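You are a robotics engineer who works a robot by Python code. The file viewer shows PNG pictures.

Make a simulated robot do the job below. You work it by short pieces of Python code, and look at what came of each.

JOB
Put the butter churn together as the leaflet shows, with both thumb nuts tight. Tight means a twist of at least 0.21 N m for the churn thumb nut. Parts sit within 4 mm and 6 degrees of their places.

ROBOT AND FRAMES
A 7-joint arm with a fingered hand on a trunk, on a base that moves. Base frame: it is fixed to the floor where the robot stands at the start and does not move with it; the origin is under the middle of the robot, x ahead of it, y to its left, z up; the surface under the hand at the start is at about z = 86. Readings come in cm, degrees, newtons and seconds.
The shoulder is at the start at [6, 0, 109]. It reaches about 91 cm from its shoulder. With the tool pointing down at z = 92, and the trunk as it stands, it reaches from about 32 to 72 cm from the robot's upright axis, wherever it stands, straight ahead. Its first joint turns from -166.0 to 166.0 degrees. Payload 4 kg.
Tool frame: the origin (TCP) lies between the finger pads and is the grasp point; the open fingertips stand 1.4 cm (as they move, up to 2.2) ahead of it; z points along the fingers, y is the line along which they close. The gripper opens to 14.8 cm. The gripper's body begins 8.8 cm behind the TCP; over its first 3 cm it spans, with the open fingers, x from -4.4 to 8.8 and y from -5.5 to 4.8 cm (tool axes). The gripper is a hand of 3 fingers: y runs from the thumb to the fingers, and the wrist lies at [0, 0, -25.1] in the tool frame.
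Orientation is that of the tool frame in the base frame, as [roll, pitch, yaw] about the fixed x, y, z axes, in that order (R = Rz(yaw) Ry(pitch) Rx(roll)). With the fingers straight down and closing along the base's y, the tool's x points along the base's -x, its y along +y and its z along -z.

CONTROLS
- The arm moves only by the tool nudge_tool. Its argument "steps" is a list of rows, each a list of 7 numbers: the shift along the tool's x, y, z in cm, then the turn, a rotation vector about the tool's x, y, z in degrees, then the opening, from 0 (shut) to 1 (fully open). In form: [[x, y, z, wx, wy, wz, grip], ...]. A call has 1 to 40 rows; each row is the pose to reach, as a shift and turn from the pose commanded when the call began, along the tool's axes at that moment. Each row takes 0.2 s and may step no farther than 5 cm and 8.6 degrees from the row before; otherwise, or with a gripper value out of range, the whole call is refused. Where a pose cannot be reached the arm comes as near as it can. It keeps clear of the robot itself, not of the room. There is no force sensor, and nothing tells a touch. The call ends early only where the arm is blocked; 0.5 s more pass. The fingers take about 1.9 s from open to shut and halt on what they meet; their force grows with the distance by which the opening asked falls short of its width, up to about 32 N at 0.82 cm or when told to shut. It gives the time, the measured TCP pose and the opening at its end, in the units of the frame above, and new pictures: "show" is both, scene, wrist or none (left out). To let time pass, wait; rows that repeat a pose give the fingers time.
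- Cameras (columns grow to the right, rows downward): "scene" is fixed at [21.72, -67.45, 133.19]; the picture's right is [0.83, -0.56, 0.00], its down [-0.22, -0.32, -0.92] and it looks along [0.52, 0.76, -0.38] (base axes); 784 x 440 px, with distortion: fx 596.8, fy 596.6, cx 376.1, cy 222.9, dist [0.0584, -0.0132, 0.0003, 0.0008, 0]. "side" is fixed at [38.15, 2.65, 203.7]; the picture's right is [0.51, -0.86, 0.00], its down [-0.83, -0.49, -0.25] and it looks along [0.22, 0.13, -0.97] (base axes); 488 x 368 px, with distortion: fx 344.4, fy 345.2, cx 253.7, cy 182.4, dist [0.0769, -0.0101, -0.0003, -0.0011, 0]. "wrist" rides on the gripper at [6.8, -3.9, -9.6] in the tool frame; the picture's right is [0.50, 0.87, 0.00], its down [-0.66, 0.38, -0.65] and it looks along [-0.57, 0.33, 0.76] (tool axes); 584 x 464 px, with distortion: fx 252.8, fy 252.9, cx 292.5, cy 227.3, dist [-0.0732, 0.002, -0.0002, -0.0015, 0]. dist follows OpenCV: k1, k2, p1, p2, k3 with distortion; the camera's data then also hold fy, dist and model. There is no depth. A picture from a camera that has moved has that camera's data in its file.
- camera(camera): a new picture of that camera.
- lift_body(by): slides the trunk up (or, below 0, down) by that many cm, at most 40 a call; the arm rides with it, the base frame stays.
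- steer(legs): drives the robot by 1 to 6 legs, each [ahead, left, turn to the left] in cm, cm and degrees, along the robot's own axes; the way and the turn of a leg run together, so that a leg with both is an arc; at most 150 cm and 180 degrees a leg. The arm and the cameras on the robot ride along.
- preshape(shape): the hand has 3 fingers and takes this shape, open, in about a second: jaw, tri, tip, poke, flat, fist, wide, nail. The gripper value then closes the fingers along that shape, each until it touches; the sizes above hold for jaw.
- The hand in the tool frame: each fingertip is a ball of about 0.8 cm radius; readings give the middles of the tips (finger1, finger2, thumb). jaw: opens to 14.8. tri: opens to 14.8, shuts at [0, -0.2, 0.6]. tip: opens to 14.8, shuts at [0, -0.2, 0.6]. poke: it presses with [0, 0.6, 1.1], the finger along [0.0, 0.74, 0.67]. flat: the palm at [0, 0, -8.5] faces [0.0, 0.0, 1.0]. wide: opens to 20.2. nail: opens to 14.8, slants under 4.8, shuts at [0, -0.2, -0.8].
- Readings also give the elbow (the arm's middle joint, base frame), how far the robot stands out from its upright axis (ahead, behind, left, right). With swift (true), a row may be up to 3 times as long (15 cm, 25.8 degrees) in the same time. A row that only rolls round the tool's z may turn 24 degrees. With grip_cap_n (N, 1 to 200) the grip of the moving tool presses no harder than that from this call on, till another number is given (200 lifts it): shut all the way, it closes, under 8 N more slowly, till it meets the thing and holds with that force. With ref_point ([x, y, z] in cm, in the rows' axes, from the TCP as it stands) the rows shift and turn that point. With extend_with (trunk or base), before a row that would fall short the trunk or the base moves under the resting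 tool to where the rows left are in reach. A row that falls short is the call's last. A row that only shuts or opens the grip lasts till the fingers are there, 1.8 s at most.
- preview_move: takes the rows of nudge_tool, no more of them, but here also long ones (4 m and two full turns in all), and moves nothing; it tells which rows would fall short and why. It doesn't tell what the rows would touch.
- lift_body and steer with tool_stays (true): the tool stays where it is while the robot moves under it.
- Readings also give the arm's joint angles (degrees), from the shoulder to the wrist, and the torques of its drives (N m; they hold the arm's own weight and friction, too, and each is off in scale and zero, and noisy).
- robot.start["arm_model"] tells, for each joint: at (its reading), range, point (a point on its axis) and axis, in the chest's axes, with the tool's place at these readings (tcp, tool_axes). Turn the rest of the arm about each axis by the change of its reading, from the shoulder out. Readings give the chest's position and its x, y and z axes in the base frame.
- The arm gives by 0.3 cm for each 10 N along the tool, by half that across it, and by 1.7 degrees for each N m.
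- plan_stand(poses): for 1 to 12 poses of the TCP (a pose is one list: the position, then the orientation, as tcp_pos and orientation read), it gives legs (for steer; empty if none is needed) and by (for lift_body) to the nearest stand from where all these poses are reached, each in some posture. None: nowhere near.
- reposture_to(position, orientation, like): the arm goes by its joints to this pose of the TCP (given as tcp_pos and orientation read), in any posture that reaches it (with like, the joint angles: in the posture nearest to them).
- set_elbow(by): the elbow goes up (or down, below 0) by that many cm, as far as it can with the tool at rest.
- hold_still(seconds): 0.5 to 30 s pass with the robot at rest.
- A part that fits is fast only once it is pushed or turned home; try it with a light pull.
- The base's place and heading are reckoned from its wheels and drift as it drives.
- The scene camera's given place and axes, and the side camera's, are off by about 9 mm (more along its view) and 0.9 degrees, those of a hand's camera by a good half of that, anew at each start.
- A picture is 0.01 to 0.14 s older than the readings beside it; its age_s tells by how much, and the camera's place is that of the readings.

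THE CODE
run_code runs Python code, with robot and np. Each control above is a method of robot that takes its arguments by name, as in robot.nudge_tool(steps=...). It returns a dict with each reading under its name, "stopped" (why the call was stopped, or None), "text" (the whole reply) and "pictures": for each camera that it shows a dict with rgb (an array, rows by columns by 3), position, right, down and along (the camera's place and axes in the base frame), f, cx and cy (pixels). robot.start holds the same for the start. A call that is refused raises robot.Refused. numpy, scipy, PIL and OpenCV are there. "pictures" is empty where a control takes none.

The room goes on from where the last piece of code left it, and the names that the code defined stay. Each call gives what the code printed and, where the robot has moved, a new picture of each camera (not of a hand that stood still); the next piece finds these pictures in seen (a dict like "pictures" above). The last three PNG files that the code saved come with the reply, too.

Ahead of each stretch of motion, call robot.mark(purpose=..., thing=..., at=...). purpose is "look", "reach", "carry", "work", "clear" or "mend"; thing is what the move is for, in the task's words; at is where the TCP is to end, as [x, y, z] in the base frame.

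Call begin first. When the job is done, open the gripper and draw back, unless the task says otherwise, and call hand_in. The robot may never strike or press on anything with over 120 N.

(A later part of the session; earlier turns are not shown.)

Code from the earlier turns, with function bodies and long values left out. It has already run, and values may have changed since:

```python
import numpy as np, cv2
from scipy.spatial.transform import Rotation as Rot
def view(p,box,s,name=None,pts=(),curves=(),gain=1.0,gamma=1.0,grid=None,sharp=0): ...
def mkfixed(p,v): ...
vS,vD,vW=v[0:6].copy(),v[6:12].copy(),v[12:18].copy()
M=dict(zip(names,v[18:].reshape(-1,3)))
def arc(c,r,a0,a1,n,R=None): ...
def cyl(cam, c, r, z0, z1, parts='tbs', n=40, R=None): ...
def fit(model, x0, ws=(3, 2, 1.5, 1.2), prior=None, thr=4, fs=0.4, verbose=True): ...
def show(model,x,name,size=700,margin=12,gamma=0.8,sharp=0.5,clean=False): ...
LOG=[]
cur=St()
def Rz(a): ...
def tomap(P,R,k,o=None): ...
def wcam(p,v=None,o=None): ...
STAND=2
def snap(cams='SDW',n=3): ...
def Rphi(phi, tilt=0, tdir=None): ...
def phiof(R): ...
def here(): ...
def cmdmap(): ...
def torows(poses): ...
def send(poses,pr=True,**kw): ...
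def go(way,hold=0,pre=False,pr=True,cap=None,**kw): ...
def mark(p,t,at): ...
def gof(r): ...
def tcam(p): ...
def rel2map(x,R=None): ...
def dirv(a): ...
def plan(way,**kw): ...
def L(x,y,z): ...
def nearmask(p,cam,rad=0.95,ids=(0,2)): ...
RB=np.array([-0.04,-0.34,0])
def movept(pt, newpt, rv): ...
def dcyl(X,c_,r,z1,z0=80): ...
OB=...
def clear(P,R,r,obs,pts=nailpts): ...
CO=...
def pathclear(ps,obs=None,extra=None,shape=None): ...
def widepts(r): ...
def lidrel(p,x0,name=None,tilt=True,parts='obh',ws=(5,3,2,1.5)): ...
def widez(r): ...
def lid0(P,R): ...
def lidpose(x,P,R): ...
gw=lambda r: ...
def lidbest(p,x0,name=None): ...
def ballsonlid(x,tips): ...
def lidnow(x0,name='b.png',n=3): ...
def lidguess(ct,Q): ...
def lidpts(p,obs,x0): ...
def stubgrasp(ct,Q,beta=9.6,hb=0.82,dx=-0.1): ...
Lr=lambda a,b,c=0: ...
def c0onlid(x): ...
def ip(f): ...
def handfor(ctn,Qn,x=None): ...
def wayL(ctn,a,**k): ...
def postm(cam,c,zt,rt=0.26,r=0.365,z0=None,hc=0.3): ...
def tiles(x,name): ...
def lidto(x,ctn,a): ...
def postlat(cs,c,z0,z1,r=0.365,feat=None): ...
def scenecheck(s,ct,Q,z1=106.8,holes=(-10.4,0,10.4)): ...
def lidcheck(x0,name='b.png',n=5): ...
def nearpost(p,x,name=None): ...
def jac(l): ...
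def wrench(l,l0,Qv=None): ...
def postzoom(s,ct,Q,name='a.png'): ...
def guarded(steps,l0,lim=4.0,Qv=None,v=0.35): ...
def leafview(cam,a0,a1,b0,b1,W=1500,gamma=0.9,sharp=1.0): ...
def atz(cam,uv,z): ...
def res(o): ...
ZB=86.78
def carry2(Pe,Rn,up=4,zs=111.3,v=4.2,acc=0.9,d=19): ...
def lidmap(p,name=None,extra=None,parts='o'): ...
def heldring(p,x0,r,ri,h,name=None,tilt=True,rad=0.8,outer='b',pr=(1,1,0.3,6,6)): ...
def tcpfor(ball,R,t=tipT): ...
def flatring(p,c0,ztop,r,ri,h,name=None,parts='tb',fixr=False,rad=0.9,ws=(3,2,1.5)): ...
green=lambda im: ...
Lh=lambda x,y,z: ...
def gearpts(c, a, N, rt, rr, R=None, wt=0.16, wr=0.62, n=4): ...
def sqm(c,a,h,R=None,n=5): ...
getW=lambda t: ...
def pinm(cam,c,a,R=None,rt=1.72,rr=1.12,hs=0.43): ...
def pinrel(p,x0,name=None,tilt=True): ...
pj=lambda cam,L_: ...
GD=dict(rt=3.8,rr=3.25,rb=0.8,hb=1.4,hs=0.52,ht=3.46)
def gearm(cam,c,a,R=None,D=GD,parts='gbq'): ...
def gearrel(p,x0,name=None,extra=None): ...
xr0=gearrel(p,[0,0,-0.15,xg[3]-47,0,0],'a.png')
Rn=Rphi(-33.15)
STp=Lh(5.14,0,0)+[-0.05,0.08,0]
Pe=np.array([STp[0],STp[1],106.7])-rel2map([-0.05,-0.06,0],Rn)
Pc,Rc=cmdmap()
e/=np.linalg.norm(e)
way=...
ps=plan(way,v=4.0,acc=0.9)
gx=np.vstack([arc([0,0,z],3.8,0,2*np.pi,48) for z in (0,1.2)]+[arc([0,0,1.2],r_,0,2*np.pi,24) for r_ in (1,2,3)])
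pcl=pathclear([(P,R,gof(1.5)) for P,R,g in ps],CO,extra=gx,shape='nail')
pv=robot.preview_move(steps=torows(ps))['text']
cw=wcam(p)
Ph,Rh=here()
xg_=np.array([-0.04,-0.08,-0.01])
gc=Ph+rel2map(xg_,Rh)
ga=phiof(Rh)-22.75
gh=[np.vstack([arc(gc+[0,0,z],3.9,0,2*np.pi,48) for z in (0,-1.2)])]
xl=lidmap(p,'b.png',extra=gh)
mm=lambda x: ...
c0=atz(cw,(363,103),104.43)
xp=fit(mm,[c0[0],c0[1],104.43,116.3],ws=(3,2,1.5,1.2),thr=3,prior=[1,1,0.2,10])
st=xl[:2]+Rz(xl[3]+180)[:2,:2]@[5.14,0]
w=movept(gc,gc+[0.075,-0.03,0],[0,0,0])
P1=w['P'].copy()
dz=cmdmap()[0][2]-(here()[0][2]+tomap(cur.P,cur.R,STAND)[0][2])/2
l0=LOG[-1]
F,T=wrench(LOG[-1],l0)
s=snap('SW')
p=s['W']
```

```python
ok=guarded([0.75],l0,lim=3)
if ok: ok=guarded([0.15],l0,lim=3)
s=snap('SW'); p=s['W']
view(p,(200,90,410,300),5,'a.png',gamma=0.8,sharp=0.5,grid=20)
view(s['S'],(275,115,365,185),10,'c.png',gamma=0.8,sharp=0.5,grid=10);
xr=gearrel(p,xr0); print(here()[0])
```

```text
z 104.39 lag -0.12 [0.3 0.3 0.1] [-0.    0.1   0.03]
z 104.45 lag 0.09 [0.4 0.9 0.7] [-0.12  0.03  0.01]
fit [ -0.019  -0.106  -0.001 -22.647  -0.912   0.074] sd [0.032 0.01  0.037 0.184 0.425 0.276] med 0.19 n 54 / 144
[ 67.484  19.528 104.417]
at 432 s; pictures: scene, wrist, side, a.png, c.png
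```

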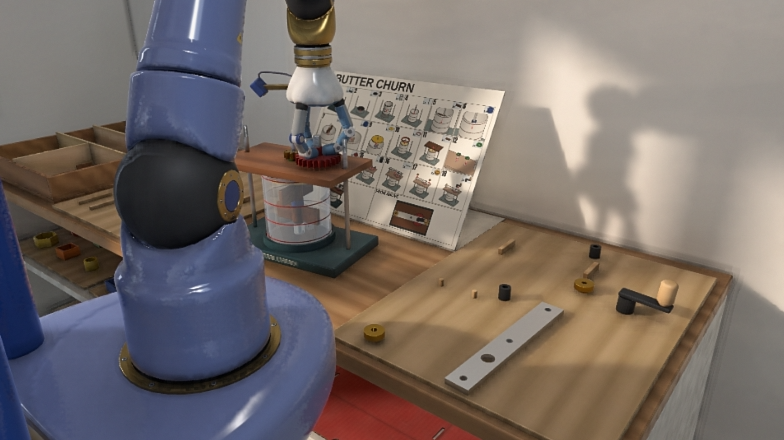

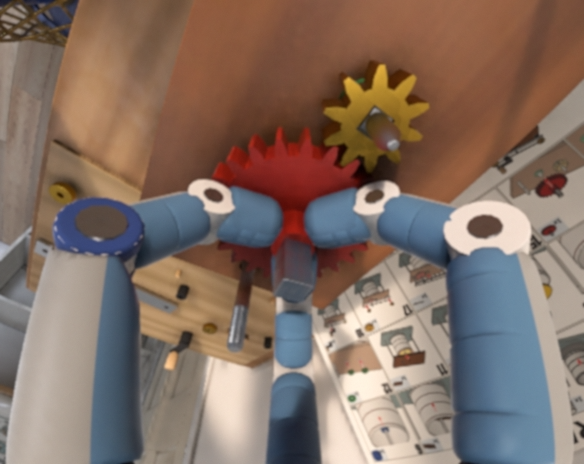

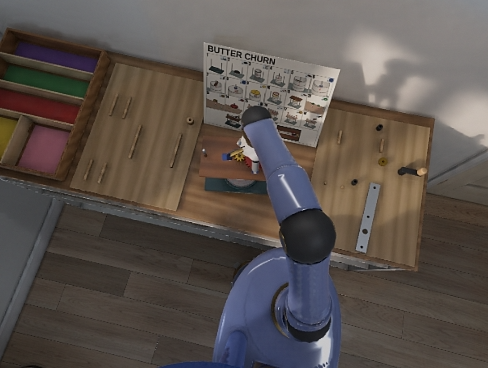

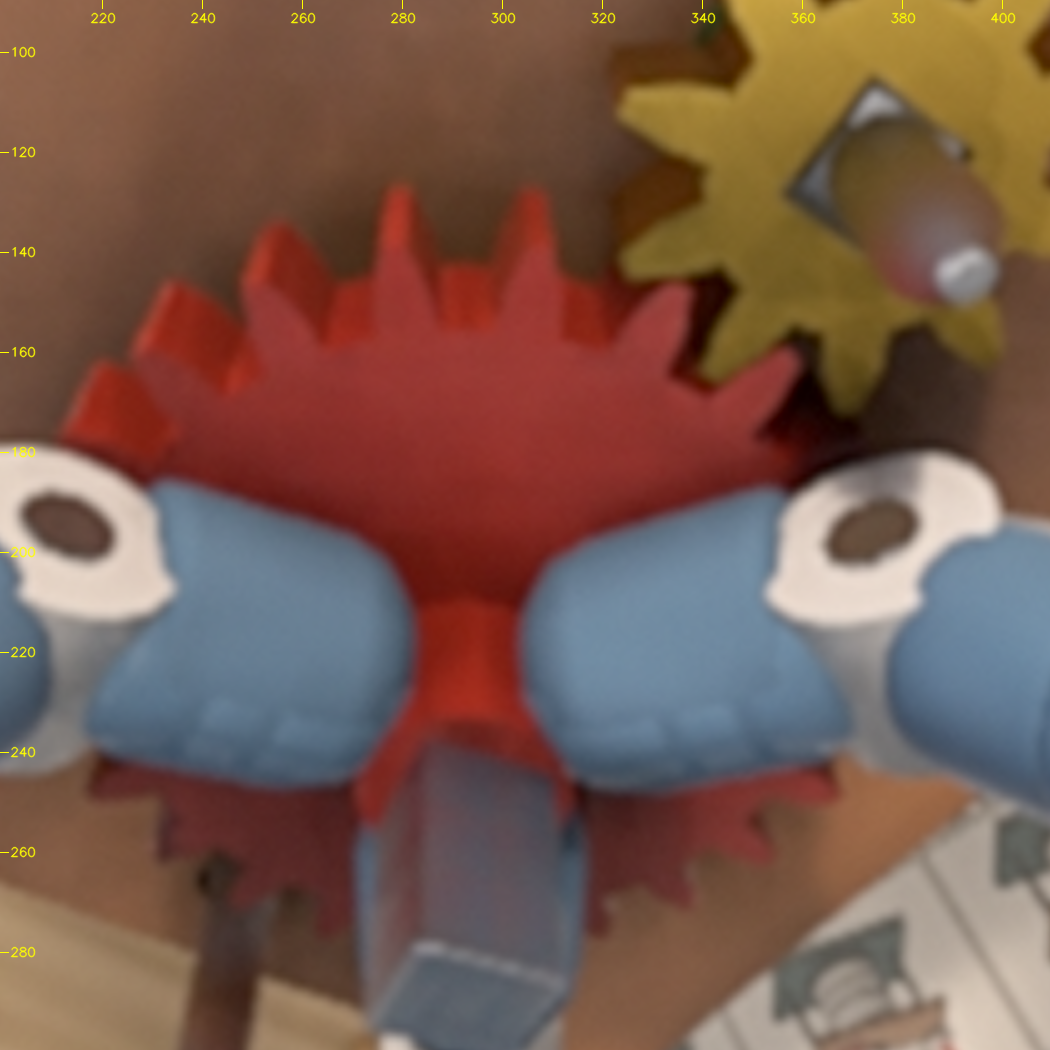

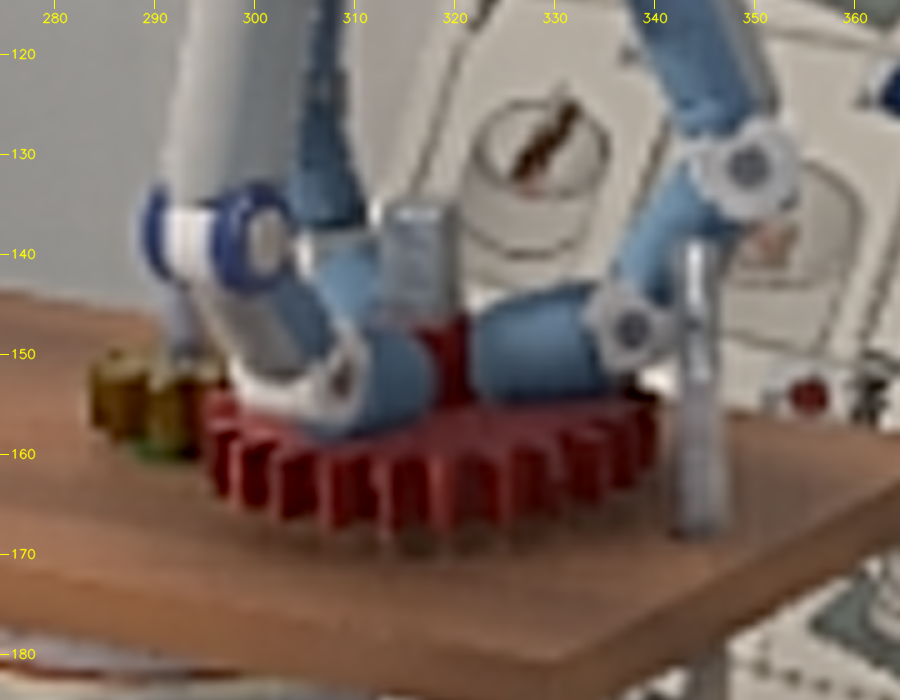

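```python
Pc,Rc=cmdmap(); l1=LOG[-1]
mark('work','red gear',Pc-[0,0,0.15])
send([(Pc-[0,0,0.15],Rc,0)],pr=False); print(wrench(LOG[-1],l0))
Pc,Rc=cmdmap()
mark('clear','red gear',Pc+[0,0,6])
send([(Pc,Rc,gof(2.3))],pr=False); print(cur.r['fingertips'])
BA=M['blkA']+RB+[-0.12,0,0]
Ph_=np.array([BA[0],BA[1],90.4]); e=Ph_[:2]-Pc[:2]; e/=np.linalg.norm(e)
way=[dict(P=Pc+[0,0,6.2],b=2.0),dict(P=np.array([*(Pc[:2]+e*14),110.6]),b=7),dict(P=Ph_+[0,0,5],R=Rphi(-45),g=gof(2.5),b=4),dict(P=Ph_)]
ps=plan(way,v=4.2,acc=0.9)
pcl=pathclear(ps,CO,shape='nail'); print(len(ps),pcl)
if min(v[0] for v in pcl.values())>0.5:
    mark('reach','black sleeve',[BA[0],BA[1],87.65]); send(ps)
    s=snap(); p=s['W']
    view(s['S'],(265,115,365,185),10,'b.png',gamma=0.8,sharp=0.5,grid=10);
```

```text
(array([ 0. , -0.7,  5.4]), array([0.19, 0.19, 0.06]))
[[2.23, 1.33, -0.95], [-2.13, 1.24, -0.89], [-0.05, -2.55, -0.85]]
16 {'postL': (8.45, 0), 'postR': (1.04, 0), 'shaft': (0.83, 0), 'jar': (2.36, 0), 'leaf': (13.43, 15), 'wall': (25.03, 13)}
t 437.3 map [ 81.26 -11.88  90.31] phi -44.8 meas-cmd [-0.07 -0.04 -0.09] [-0.39 -0.11  0.17] w 3.3 g 0.230 
  q [10.6, 37.5, -5.4, 105.3, 5.0, 37.3, -17.3] tq [-0.18, -15.26, -0.32, -4.84, 0.05, -0.12, -0.03] chest z 114.32 
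  tips [[2.12, 1.34, -0.81], [-2.24, 1.24, -0.8], [-0.04, -2.43, -0.84]]
at 437 s; pictures: scene, wrist, side, b.png
```

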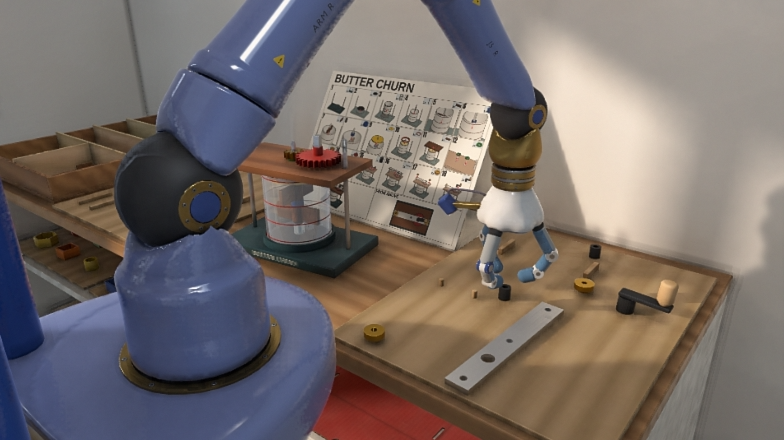

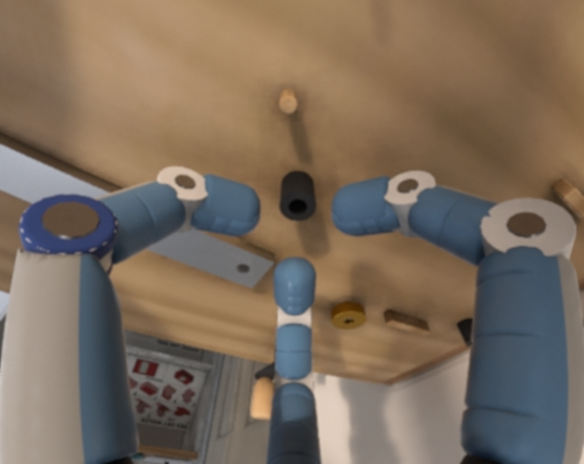

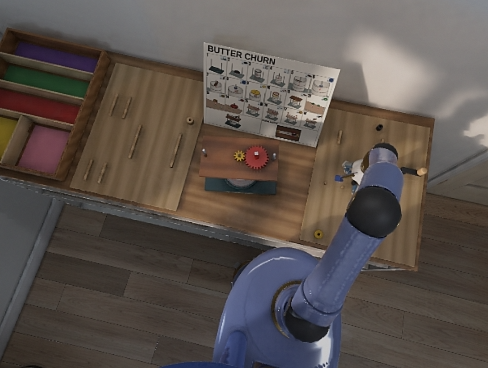

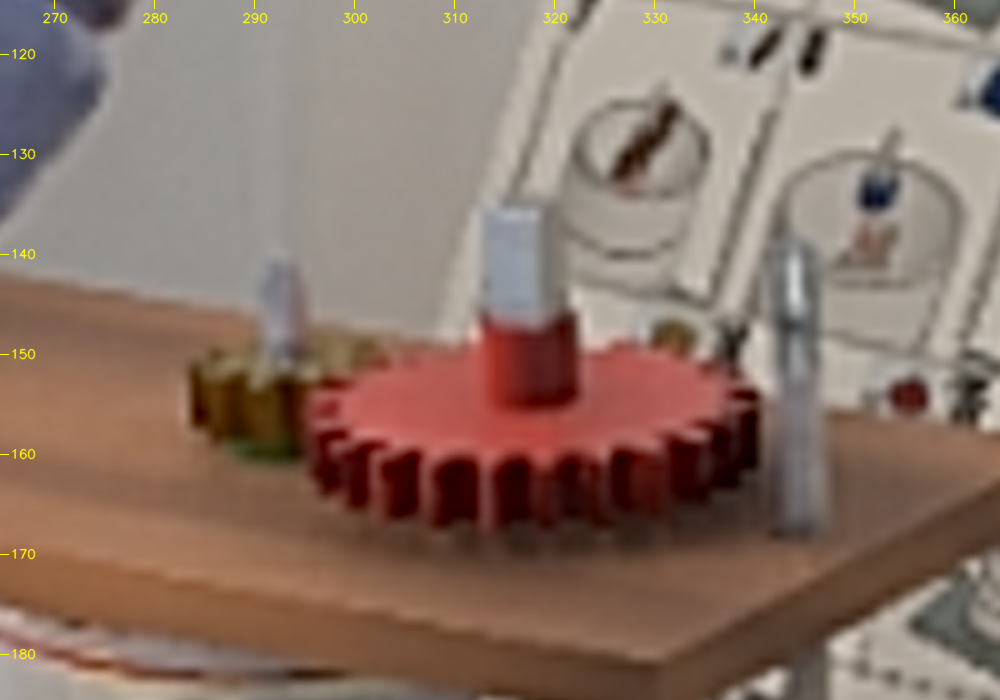

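```python
cw=wcam(p); nearmask(p,tcam(p),0.9)
c0=atz(cw,(297.5,206),88.85); print(c0,here()[0])
def slm(cam,x,r,ri,h,R=None,parts='Tbs'):
    R=np.eye(3) if R is None else R
    return [(cam,k) for k in cyl(cam,x[:3],r,-h,0,parts,40,R)+cyl(cam,x[:3],ri,-h,0,'t',24,R)]
mm=lambda x:slm(cw,[x[0],x[1],ZB+x[4]],x[2],x[3],x[4],parts='tbs')
x=fit(mm,[c0[0],c0[1],0.85,0.45,2.07],ws=(3,2,1.5,1.2),thr=2,prior=[1,1,0.1,0.1,0.2])
show(mm,x,'a.png',600,margin=10,clean=True,gamma=0.5); xs_=x
```

```text
[ 81.322 -11.872  88.85 ] [ 81.202 -11.942  90.344]
fit [ 81.393 -11.941   0.877   0.424   1.96 ] sd [0.009 0.008 0.005 0.005 0.019] med 0.13 n 90 / 100
at 437 s; pictures: a.png
```

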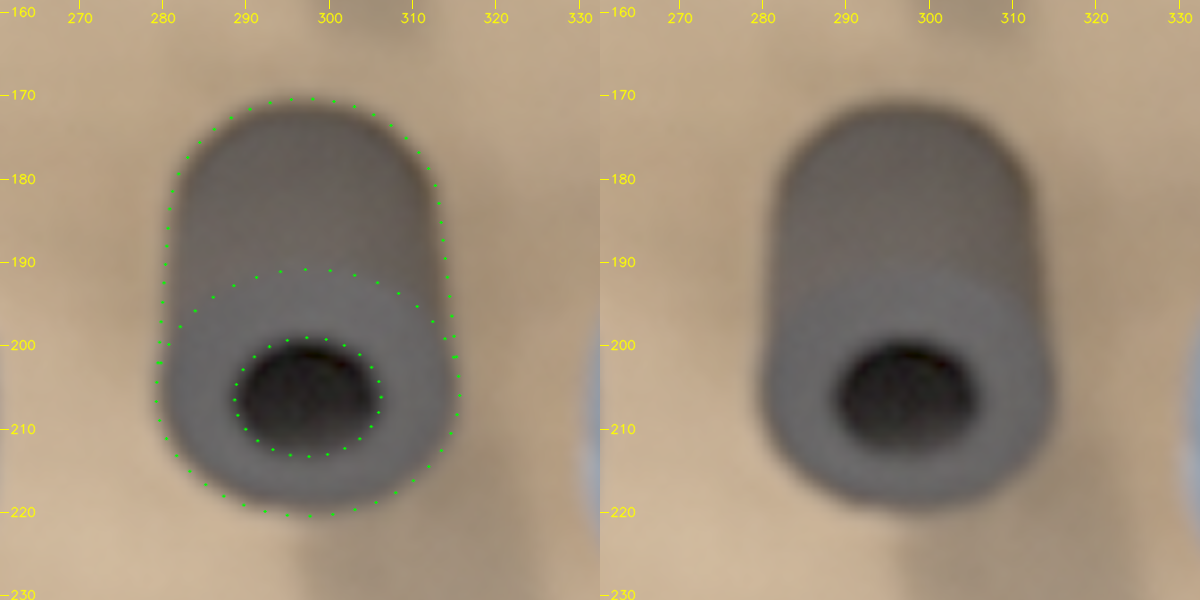

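```python
Ph=here()[0]; Pc,Rc=cmdmap()
tgt=np.array([xs_[0],xs_[1],87.35])+(Pc-Ph)*[1,1,0]+rel2map([0.03,0.06,0])
go([dict(P=np.array([tgt[0],tgt[1],89.3]),b=0.6),dict(P=tgt,g=gof(2.1))],v=1.6,acc=0.5,pr=False)
Pc,Rc=cmdmap()
send([(Pc,Rc,0)]*4,grip_cap_n=7)
s=snap('W'); p=s['W']
tp=np.array(cur.r['fingertips']); print(np.hypot(tp[:,0],tp[:,1]))
def slrel(p,x0,name=None,pr=(1,1,0.3,6,6),parts='tb'):
    ct=tcam(p); nearmask(p,ct,0.8)
    def mm(x):
        R=Rot.from_rotvec(np.radians([x[3],x[4],0])).as_matrix()
        return slm(ct,x,0.877,0.424,1.97,R,parts)
    x=fit(mm,x0,ws=(3,2,1.5,1.2),thr=2,prior=list(pr))
    if name: show(mm,x,name,600,margin=20,clean=True,gamma=0.5)
    return x
xr0=slrel(p,[0,-0.05,1.45,0,0],'a.png')
```

```text
t 440.1 map [ 81.54 -11.99  87.43] phi -44.8 meas-cmd [-0.04 -0.18  0.08] [-0.39 -0.11  0.17] w 1.53 g 0.000 
  q [10.9, 41.5, -4.9, 104.6, 5.3, 34.0, -17.5] tq [-0.29, -15.35, -0.38, -4.68, 0.0, -0.02, -0.02] chest z 114.32 
  tips [[1.24, 0.72, -0.92], [-1.28, 0.76, -0.85], [0.02, -1.48, -0.91]]
[1.434 1.489 1.48 ]
fit [-0.071 -0.09   1.506  0.187 -1.395] sd [0.025 0.005 0.025 0.523 0.373] med 0.16 n 67 / 84
at 440 s; pictures: scene, wrist, side, a.png
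```

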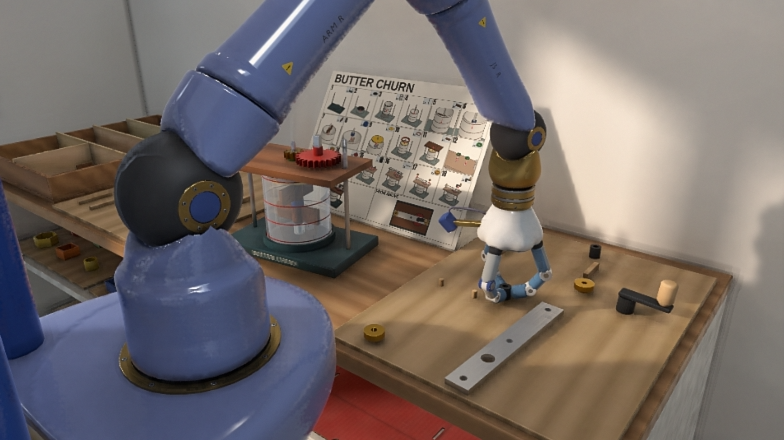

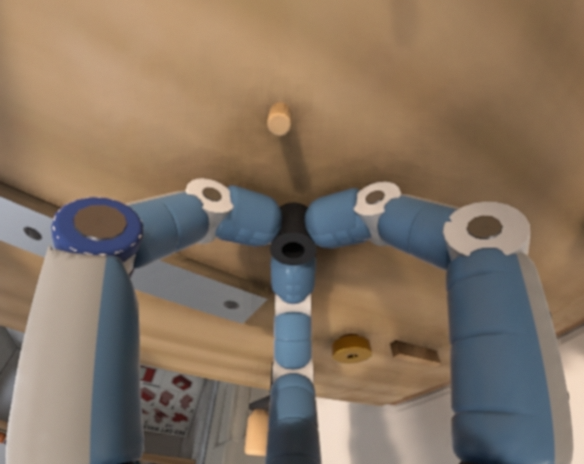

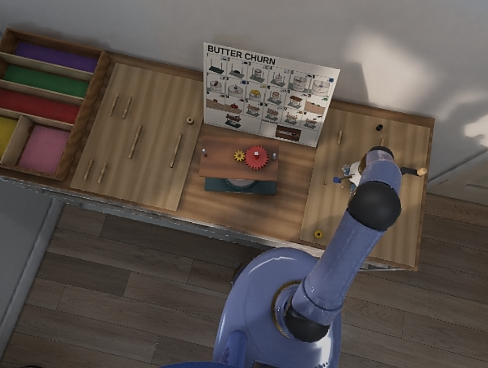

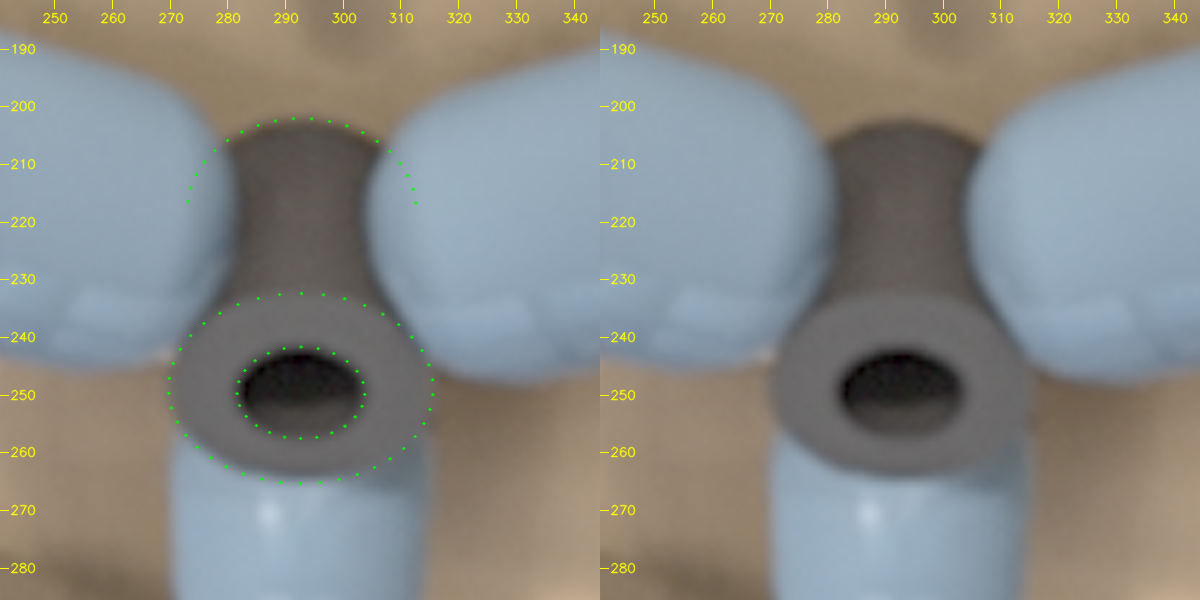

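```python
Rn=Rphi(-63.5); PRh=Lh(10.4,0,0)
Pe=np.array([PRh[0],PRh[1],110.2])-rel2map([-0.03,-0.09,0],Rn)+[0.05,0.05,0]
Pc,Rc=cmdmap(); e=Pc[:2]-Pe[:2]; e/=np.linalg.norm(e)
way=[dict(P=Pc+[0,0,1.0],v=0.9,b=0.01),dict(P=Pc+[0,0,7],b=4),dict(P=np.array([*(Pe[:2]+e*13),111.3]),R=Rn,b=7),dict(P=Pe)]
ps=plan(way,v=4.0,acc=0.9)
CO['gear']=lambda X:np.minimum(dcyl(X,Lh(5.14,0,0),3.78,104.43),dcyl(X,Lh(5.14,0,0),0.83,107.8))
sx=np.vstack([arc([0,0,0.55],0.88,0,2*np.pi,16)])
pcl=pathclear([(P,R,gof(1.5)) for P,R,g in ps],CO,extra=sx,shape='nail'); print(len(ps),pcl)
if min(v[0] for v in pcl.values())>0.6:
    mark('carry','black sleeve',[Pe[0],Pe[1],104.0]); send(ps)
    s=snap(); p=s['W']
    xr=slrel(p,xr0,'a.png')
    view(s['S'],(310,105,380,175),12,'b.png',gamma=0.8,sharp=0.5,grid=10);
```

```text
15 {'postL': (14.57, 14), 'postR': (1.79, 14), 'shaft': (9.02, 14), 'jar': (8.49, 14), 'leaf': (12.85, 0), 'wall': (24.78, 0), 'gear': (3.97, 14)}
t 443.5 map [ 69.91  14.8  110.1 ] phi -63.4 meas-cmd [ 0.07  0.04 -0.1 ] [-0.21 -0.19  0.07] w 1.46 g 0.000 
  q [-23.5, 17.3, -1.0, 97.4, 0.0, 65.2, 42.7] tq [0.26, -12.27, 0.18, -6.32, 0.09, -0.12, -0.07] chest z 114.32 
  tips [[1.16, 0.55, -0.76], [-1.28, 0.76, -0.85], [0.02, -1.48, -0.91]]
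fit [-0.072 -0.057  1.474 -0.281 -1.719] sd [0.023 0.005 0.023 0.535 0.356] med 0.11 n 64 / 84
at 444 s; pictures: scene, wrist, side, a.png, b.png
```

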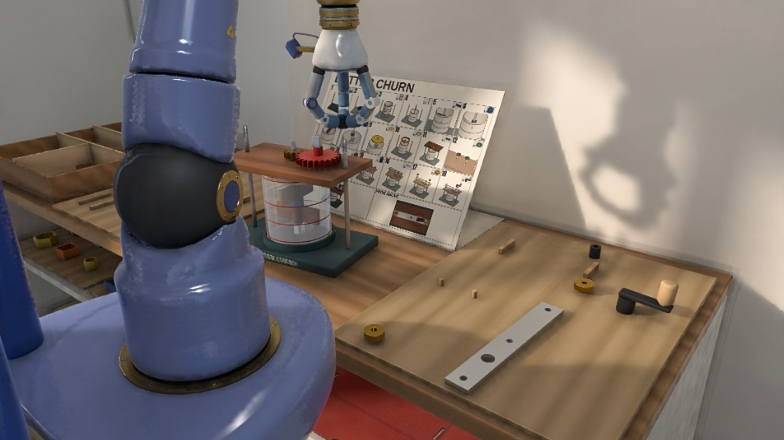

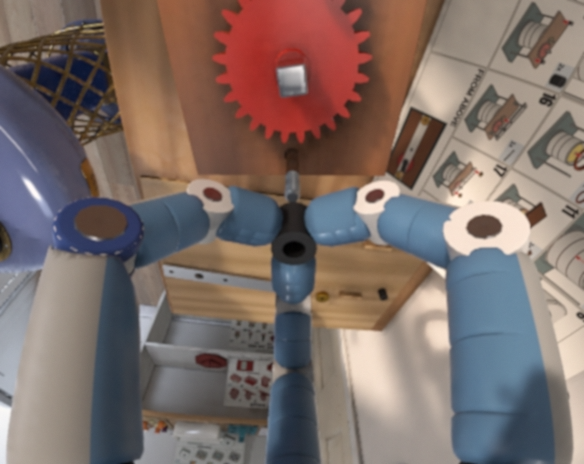

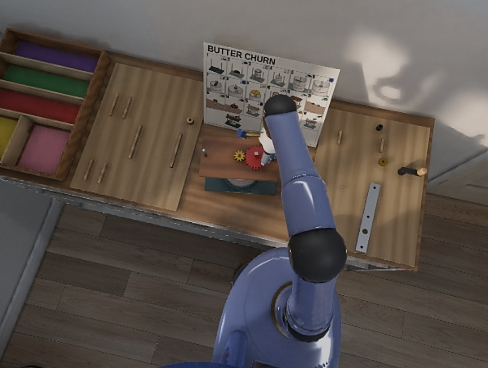

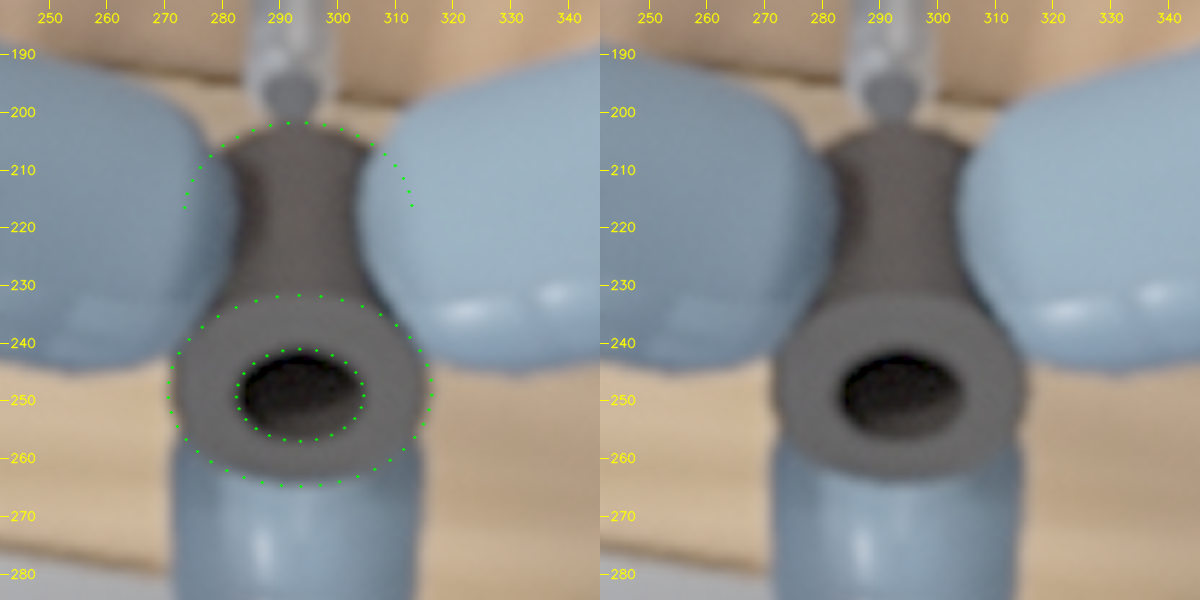

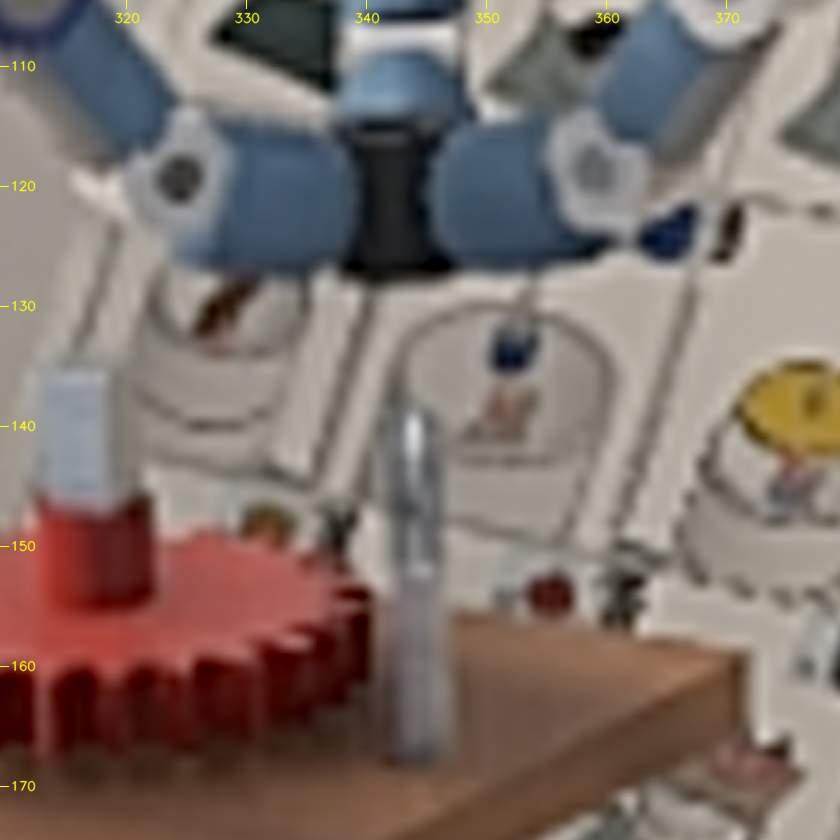

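```python
def postfit(p,c0,name=None,zl=102.87,zt=107.8,base=True):
    cw=wcam(p); nearmask(p,tcam(p),0.85)
    def mm(x):
        c=[x[0],x[1],0]; o=cyl(cw,c,0.365,105.8,x[2]-0.1,'s',40)+cyl(cw,c,x[3],0,x[2],'F',24)+cyl(cw,c,0.40,103.1,105.6,'s',40)+cyl(cw,c,0.40,105.75,0,'b',20)
        if base: o+=cyl(cw,c,0.43,zl,0,'b',20)
        return [(cw,k) for k in o]
    x=fit(mm,[c0[0],c0[1],zt,0.26],ws=(3,2,1.5,1.2),thr=2,prior=[1,1,0.1,0.05])
    if name: show(mm,x,name,700,margin=10,clean=True,gamma=0.7)
    return x
xl=lidmap(p,extra=[arc(Lh(5.14,0,104.43),4,0,2*np.pi,30)])
pl=xl[:2]+Rz(xl[3]+180)[:2,:2]@[10.4,0]
xp=postfit(p,pl,'a.png',zl=xl[2])
Ph,Rh=here(); Rs=Rot.from_rotvec(np.radians([xr[3],xr[4],0])).as_matrix()
top=Ph+rel2map(xr[:3],Rh); bot=Ph+rel2map(xr[:3]-Rs[:,2]*1.97,Rh)
Qh=Rz(-63.5)
print('post(lid)',pl,'post',xp,'top',top,'bot',bot,'\n d bot',Qh.T@np.r_[xp[:2]-bot[:2],0],'d top',Qh.T@np.r_[xp[:2]-top[:2],0])
cs=mkfixed(s['S'],vS); s['S'].pop('mask',None)
xs,e,mm=postlat(cs,L(10.4,0,0),103.3,107.4,0.39); print('post lat',xs,e)
c_=L(10.4,0,0)
def m2(x): return [(cs,k) for k in cyl(cs,c_+e*x[0],0.877,x[1],x[1]+1,'b',30)]
x2=fit(m2,[0,109.6],ws=(1.5,1.2,1),thr=3,prior=[1,0.5]); show(m2,x2,'b.png',500,margin=8,clean=True)
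```

```text
fit [ 64.978  24.168 103.156 116.584] sd [0.013 0.019 0.025 0.1  ] med 0.11 n 45 / 148
fit [ 69.563  14.85  108.102   0.246] sd [0.011 0.018 0.047 0.016] med 0.23 n 50 / 64
post(lid) [69.632 14.867] post [ 69.563  14.85  108.102   0.246] top [ 69.634  14.873 111.642] bot [ 69.656  14.81  109.673] 
 d bot [-0.077 -0.066  0.   ] d top [-0.011 -0.074  0.   ]
post lat [0.007 0.382] [ 0.862 -0.508  0.   ]
fit [ -0.093 109.705] sd [0.043 0.021] med 0.08 n 15 / 15
at 444 s; pictures: a.png, b.png
```

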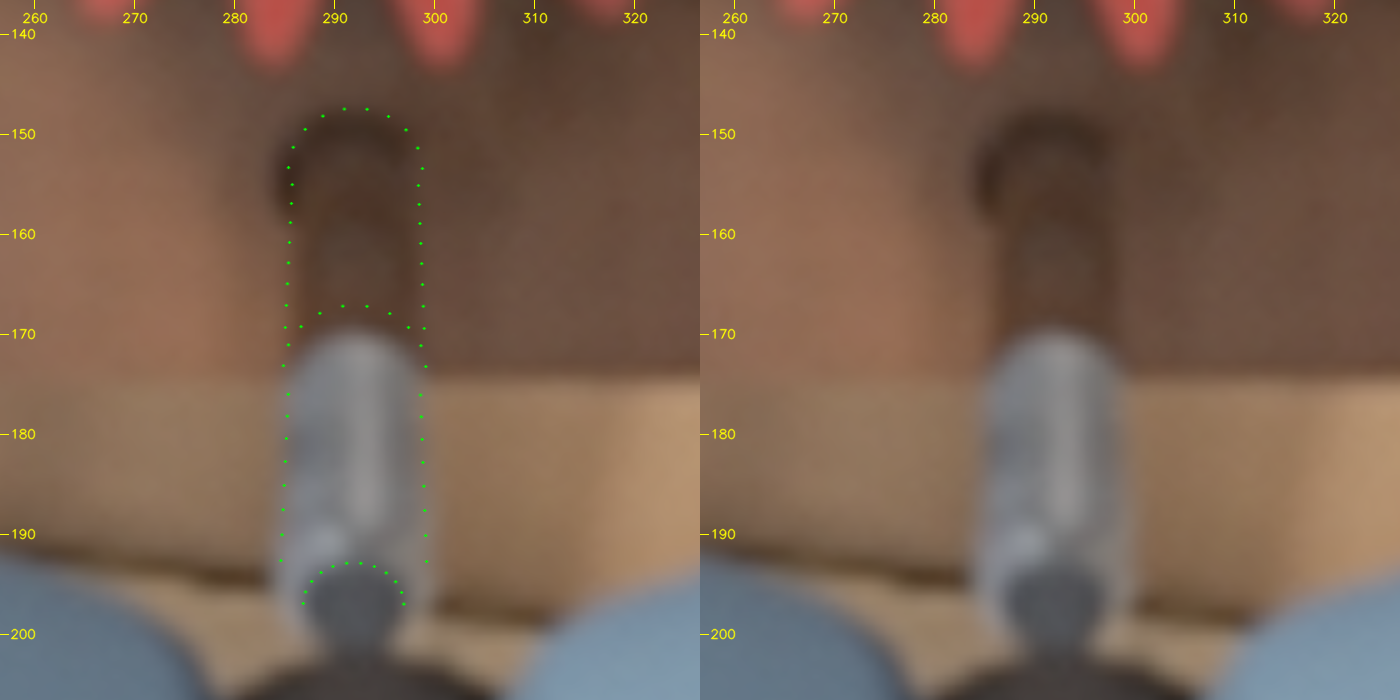

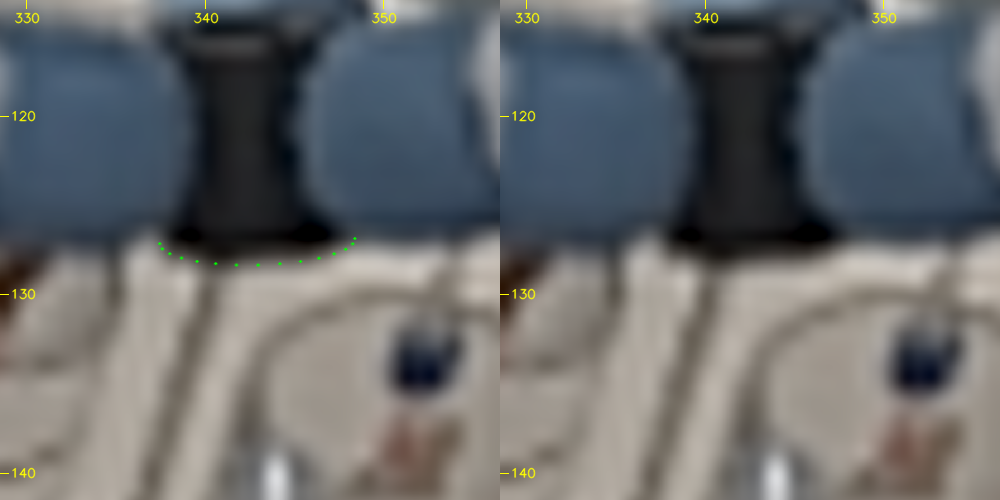

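```python
def postfit(p,c0,name=None,zl=102.87,zt=107.8,base=True):
    cw=wcam(p); nearmask(p,tcam(p),0.85)
    def mm(x):
        c=[x[0],x[1],0]; o=cyl(cw,c,0.40,105.9,zt-0.2,'s',40)+cyl(cw,c,x[2],0,zt,'F',24)+cyl(cw,c,0.36,zl+0.3,105.6,'s',40)
        if base: o+=cyl(cw,c,0.43,zl,0,'b',20)
        o+=cyl(cw,c,0.40,x[3],0,'b',20)
        return [(cw,k) for k in o]
    x=fit(mm,[c0[0],c0[1],0.25,105.75],ws=(3,2,1.5,1.2),thr=2,prior=[1,1,0.03,0.3])
    if name: show(mm,x,name,700,margin=10,clean=True,gamma=0.7)
    return x
xp=postfit(p,pl+0.15*dirv(-63.5)[:2],'a.png')
cw=wcam(p); p.pop('mask',None)
mm=lambda x:gearm(cw,x[:3],x[3],None,GD,'g')
xg=fit(mm,[*Lh(5.14,0,104.43),-56],ws=(4,3,2,1.5,1.2),thr=3,prior=[1,1,0.3,5]); show(mm,xg,'b.png',700)
print('post from gear',xg[:2]+5.26*dirv(-63.5)[:2],'post',xp[:2])
print(' d bot',Qh.T@np.r_[xp[:2]-bot[:2],0],'d top',Qh.T@np.r_[xp[:2]-top[:2],0])
```

```text
fit [ 69.645  14.701   0.245 105.805] sd [0.012 0.021 0.014 0.052] med 0.29 n 59 / 64
fit [ 67.258  19.389 104.591 -55.294] sd [0.006 0.005 0.031 0.06 ] med 0.29 n 107 / 144
post from gear [69.605 14.682] post [69.645 14.701]
 d bot [ 0.093 -0.058  0.   ] d top [ 0.159 -0.067  0.   ]
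at 444 s; pictures: a.png, b.png
```

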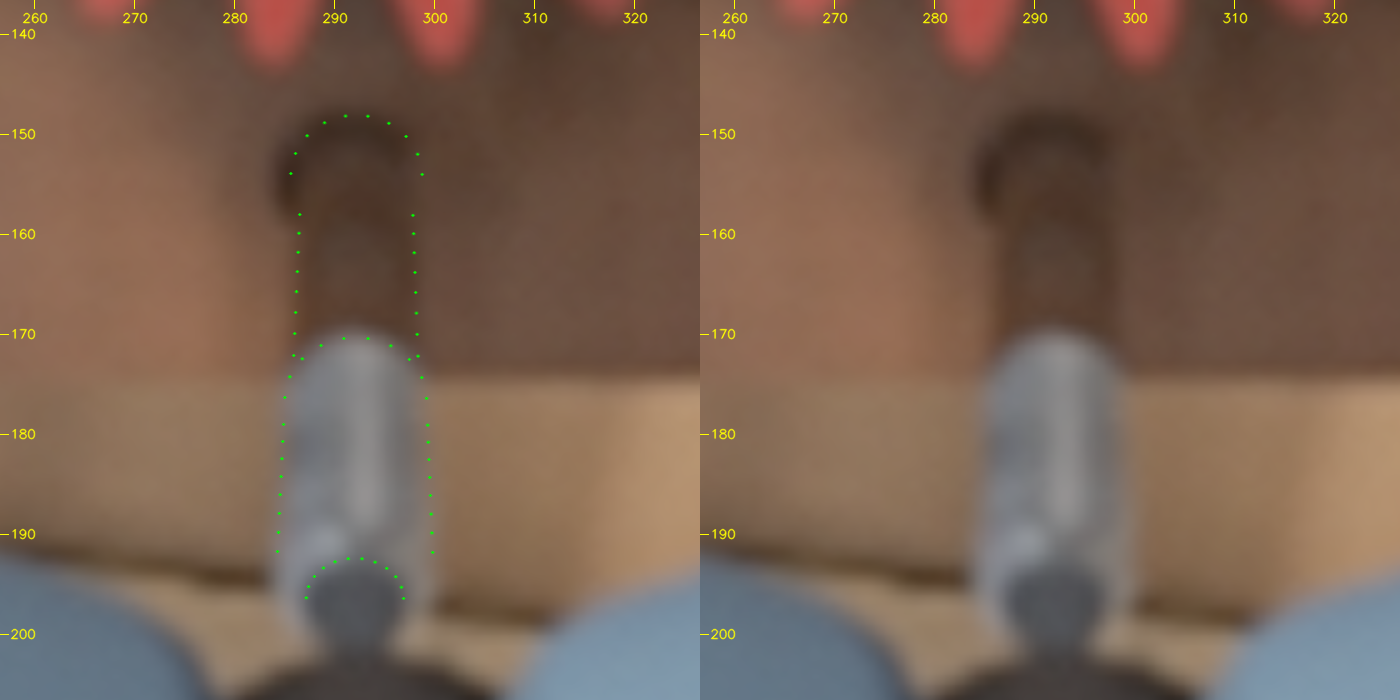

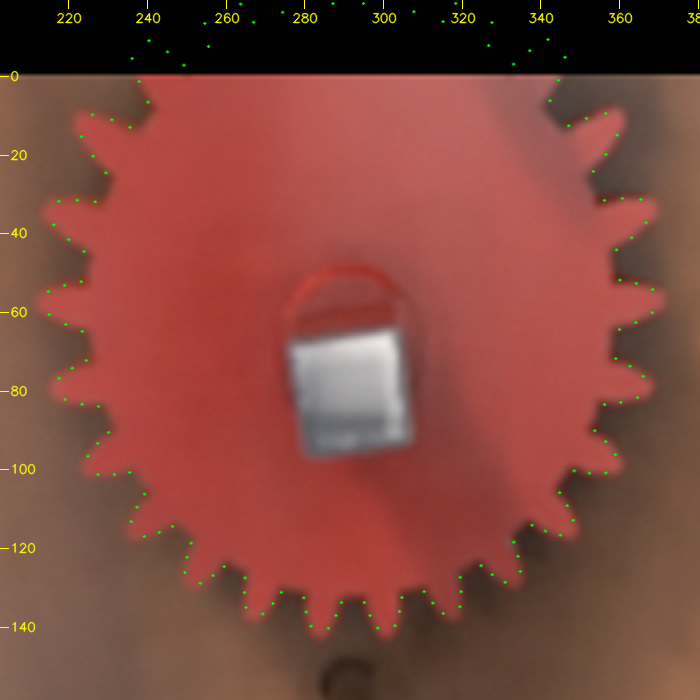

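```python
d=Qh@np.array([0.125,-0.06,0]); Pc,Rc=cmdmap(); l0=LOG[-1]
go([dict(P=Pc+d-[0,0,1.2],b=0.3),dict(P=Pc+d-[0,0,2.5])],v=0.6,acc=0.25,pr=False)
F,T=wrench(LOG[-1],l0,Qh); print(F,T,tomap(cur.P,cur.R,STAND)[0])
ok=F[2]<3
if ok: ok=guarded([1.75],l0,lim=3,Qv=Qh,v=0.6)
s=snap('SW'); p=s['W']
xr=slrel(p,xr,'a.png')
view(s['S'],(310,115,380,185),12,'b.png',gamma=0.8,sharp=0.5,grid=10);
```

```text
[ 0.4  0.4 -0.2] [-0.13  0.16  0.03] [ 69.861  14.482 107.7  ]
z 106.03 lag 0.08 [0.1 1.3 0. ] [-0.15  0.08  0.02]
fit [-0.092 -0.059  1.5    0.599 -1.412] sd [0.026 0.009 0.027 0.85  0.357] med 0.13 n 50 / 84
at 446 s; pictures: scene, wrist, side, a.png, b.png
```

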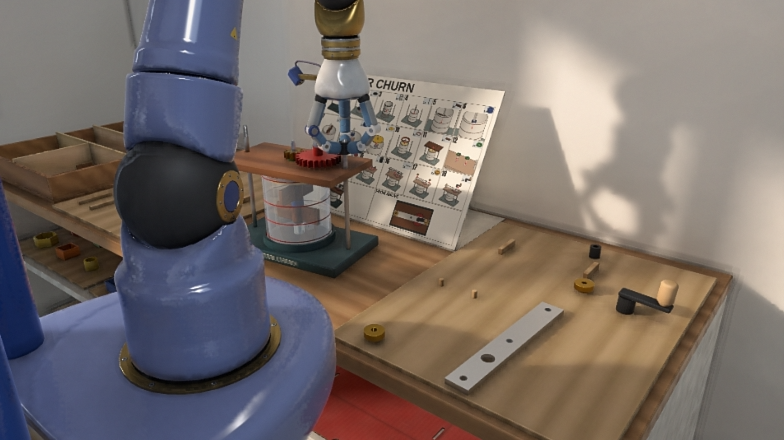

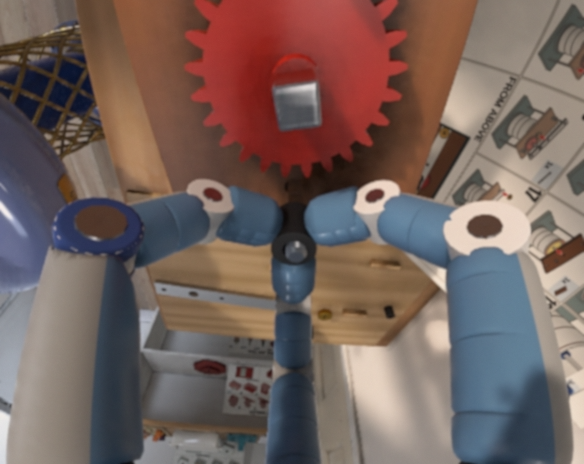

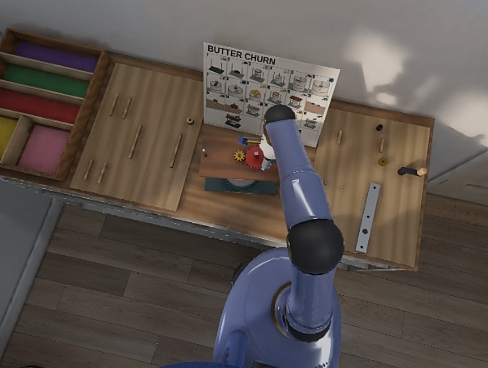

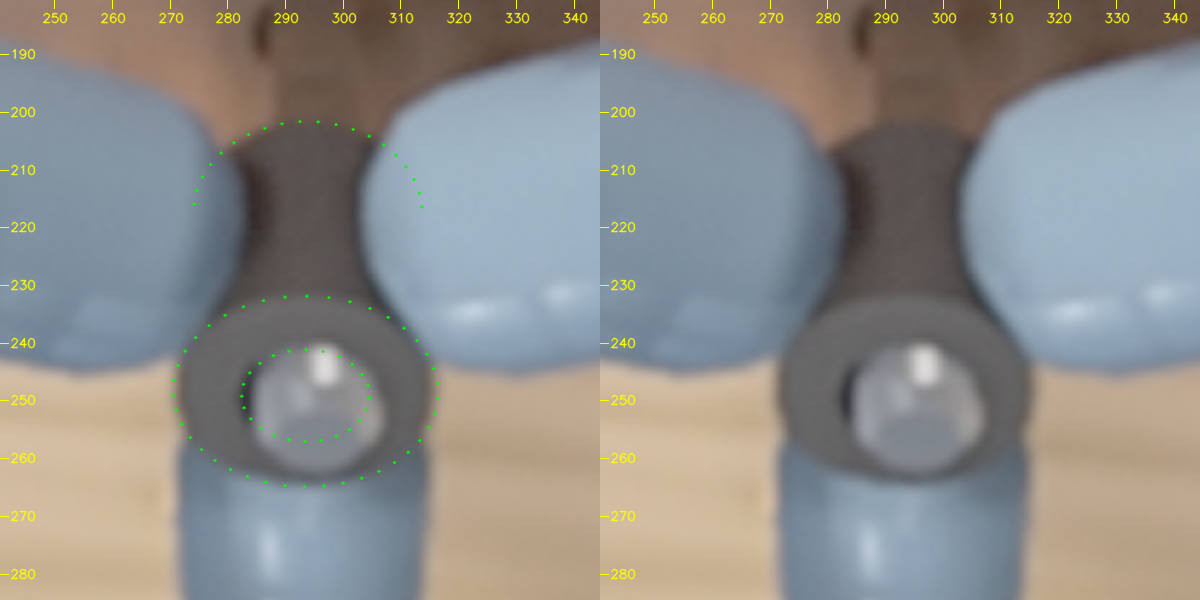

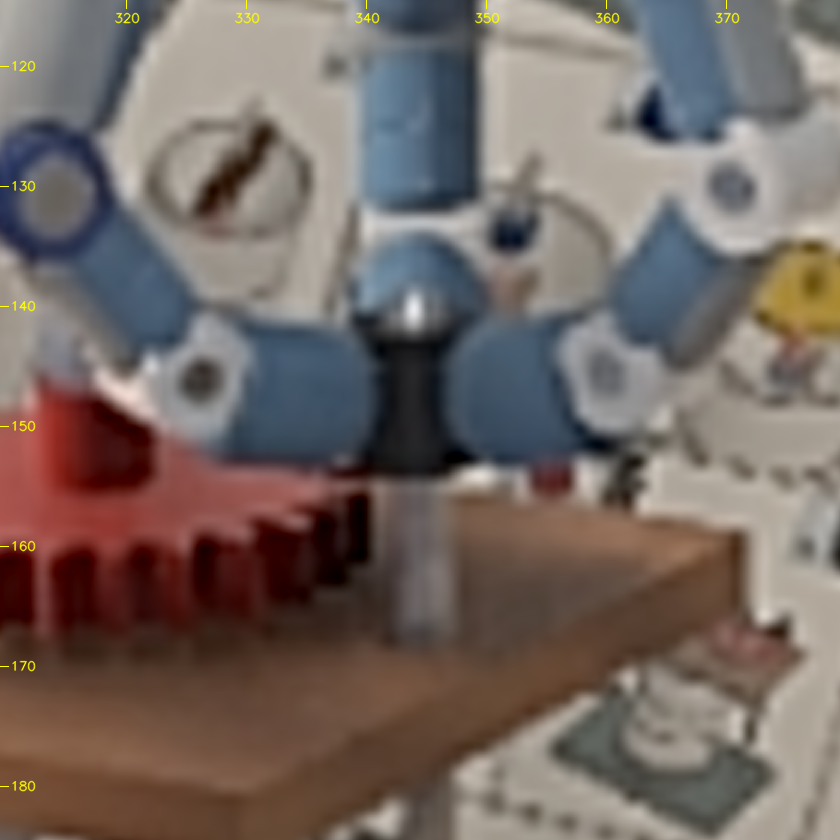

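```python
Pc,Rc=cmdmap()
go([dict(P=Pc+Qh@np.array([0,0.06,-1.75]))],v=0.8,acc=0.3,pr=False); print(wrench(LOG[-1],l0,Qh),tomap(cur.P,cur.R,STAND)[0])
Pc,Rc=cmdmap()
mark('clear','black sleeve',Pc+[0,0,6])
send([(Pc,Rc,gof(2.3))],pr=False); print(cur.r['fingertips'])
s=snap('SW'); p=s['W']
view(s['S'],(310,115,380,185),12,'b.png',gamma=0.8,sharp=0.5,grid=10);
BB=M['blkB']+RB+[-0.05,-0.1,0]; b=tomap(np.array([*cur.r['robot x, y, heading'][:2],0]),np.eye(3),STAND)[0]; az=np.degrees(np.arctan2(*(BB-b)[1::-1])); print(b,az,np.hypot(*(BB-b)[:2]))
for tl in (0,3,5,7):
    Rb=Rphi(-45,tl,az); Pg=np.array([BB[0],BB[1],88.2])+Rb[:,2]*0.88
    ps=[(Pc+[0,0,6.5],Rc,0.23),(Pg-Rb[:,2]*3,Rb,0.23),(Pg,Rb,0.23)]
    print(tl,robot.preview_move(steps=torows(ps))['text'][:400])
    print(clear(Pg,Rb,2.3,{**OB,'wall':CO['wall']}))
```

```text
(array([ 0.5, -0.1, -0.3]), array([0.03, 0.21, 0.04])) [ 69.802  14.682 104.26 ]
[[1.92, 1.13, -0.78], [-1.95, 1.08, -0.98], [-0.04, -2.26, -0.93]]
[ 30.122 -15.029   0.   ] 3.4023814442975078 73.87945690476809
0 would fall short: row 2, 3 (row 2: the arm is stretched; short by 2.9 cm and 1.0 degrees; no clear posture reaches the last pose from here; it does with the base 10.0 cm ahead and 0.0 to the left; it does with the tool turned by [8.0, -29.0, 0.0] degrees about the base axes; with extend_with the robot looks for a place from which the rows are in reach)
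fingertips at the last pose, as now bent (bas
{'stick1': 0.48, 'nutB': 5.41, 'blkB': 0.13, 'stick2': 9.64, 'wall': 3.66}
3 would fall short: row 2, 3 (row 2: the arm is stretched; short by 0.9 cm and 0.0 degrees; no clear posture reaches the last pose from here; it does with the base 10.0 cm ahead and 0.0 to the left; it does with the tool turned by [4.0, -14.0, 0.0] degrees about the base axes; with extend_with the robot looks for a place from which the rows are in reach)
fingertips at the last pose, as now bent (bas
{'stick1': 0.41, 'nutB': 5.17, 'blkB': 0.13, 'stick2': 9.57, 'wall': 3.88}
5 every row is in reach
fingertips at the last pose, as now bent (base frame): [[106.2, -8.0, 88.2], [107.2, -11.8, 88.3], [103.4, -10.8, 88.0]]
{'stick1': 0.37, 'nutB': 5.0, 'blkB': 0.13, 'stick2': 9.51, 'wall': 4.03}
7 every row is in reach
fingertips at the last pose, as now bent (base frame): [[106.2, -8.0, 88.2], [107.2, -11.8, 88.4], [103.4, -10.8, 87.9]]
{'stick1': 0.34, 'nutB': 4.82, 'blkB': 0.13, 'stick2': 9.45, 'wall': 4.19}
at 448 s; pictures: scene, wrist, side, b.png
```

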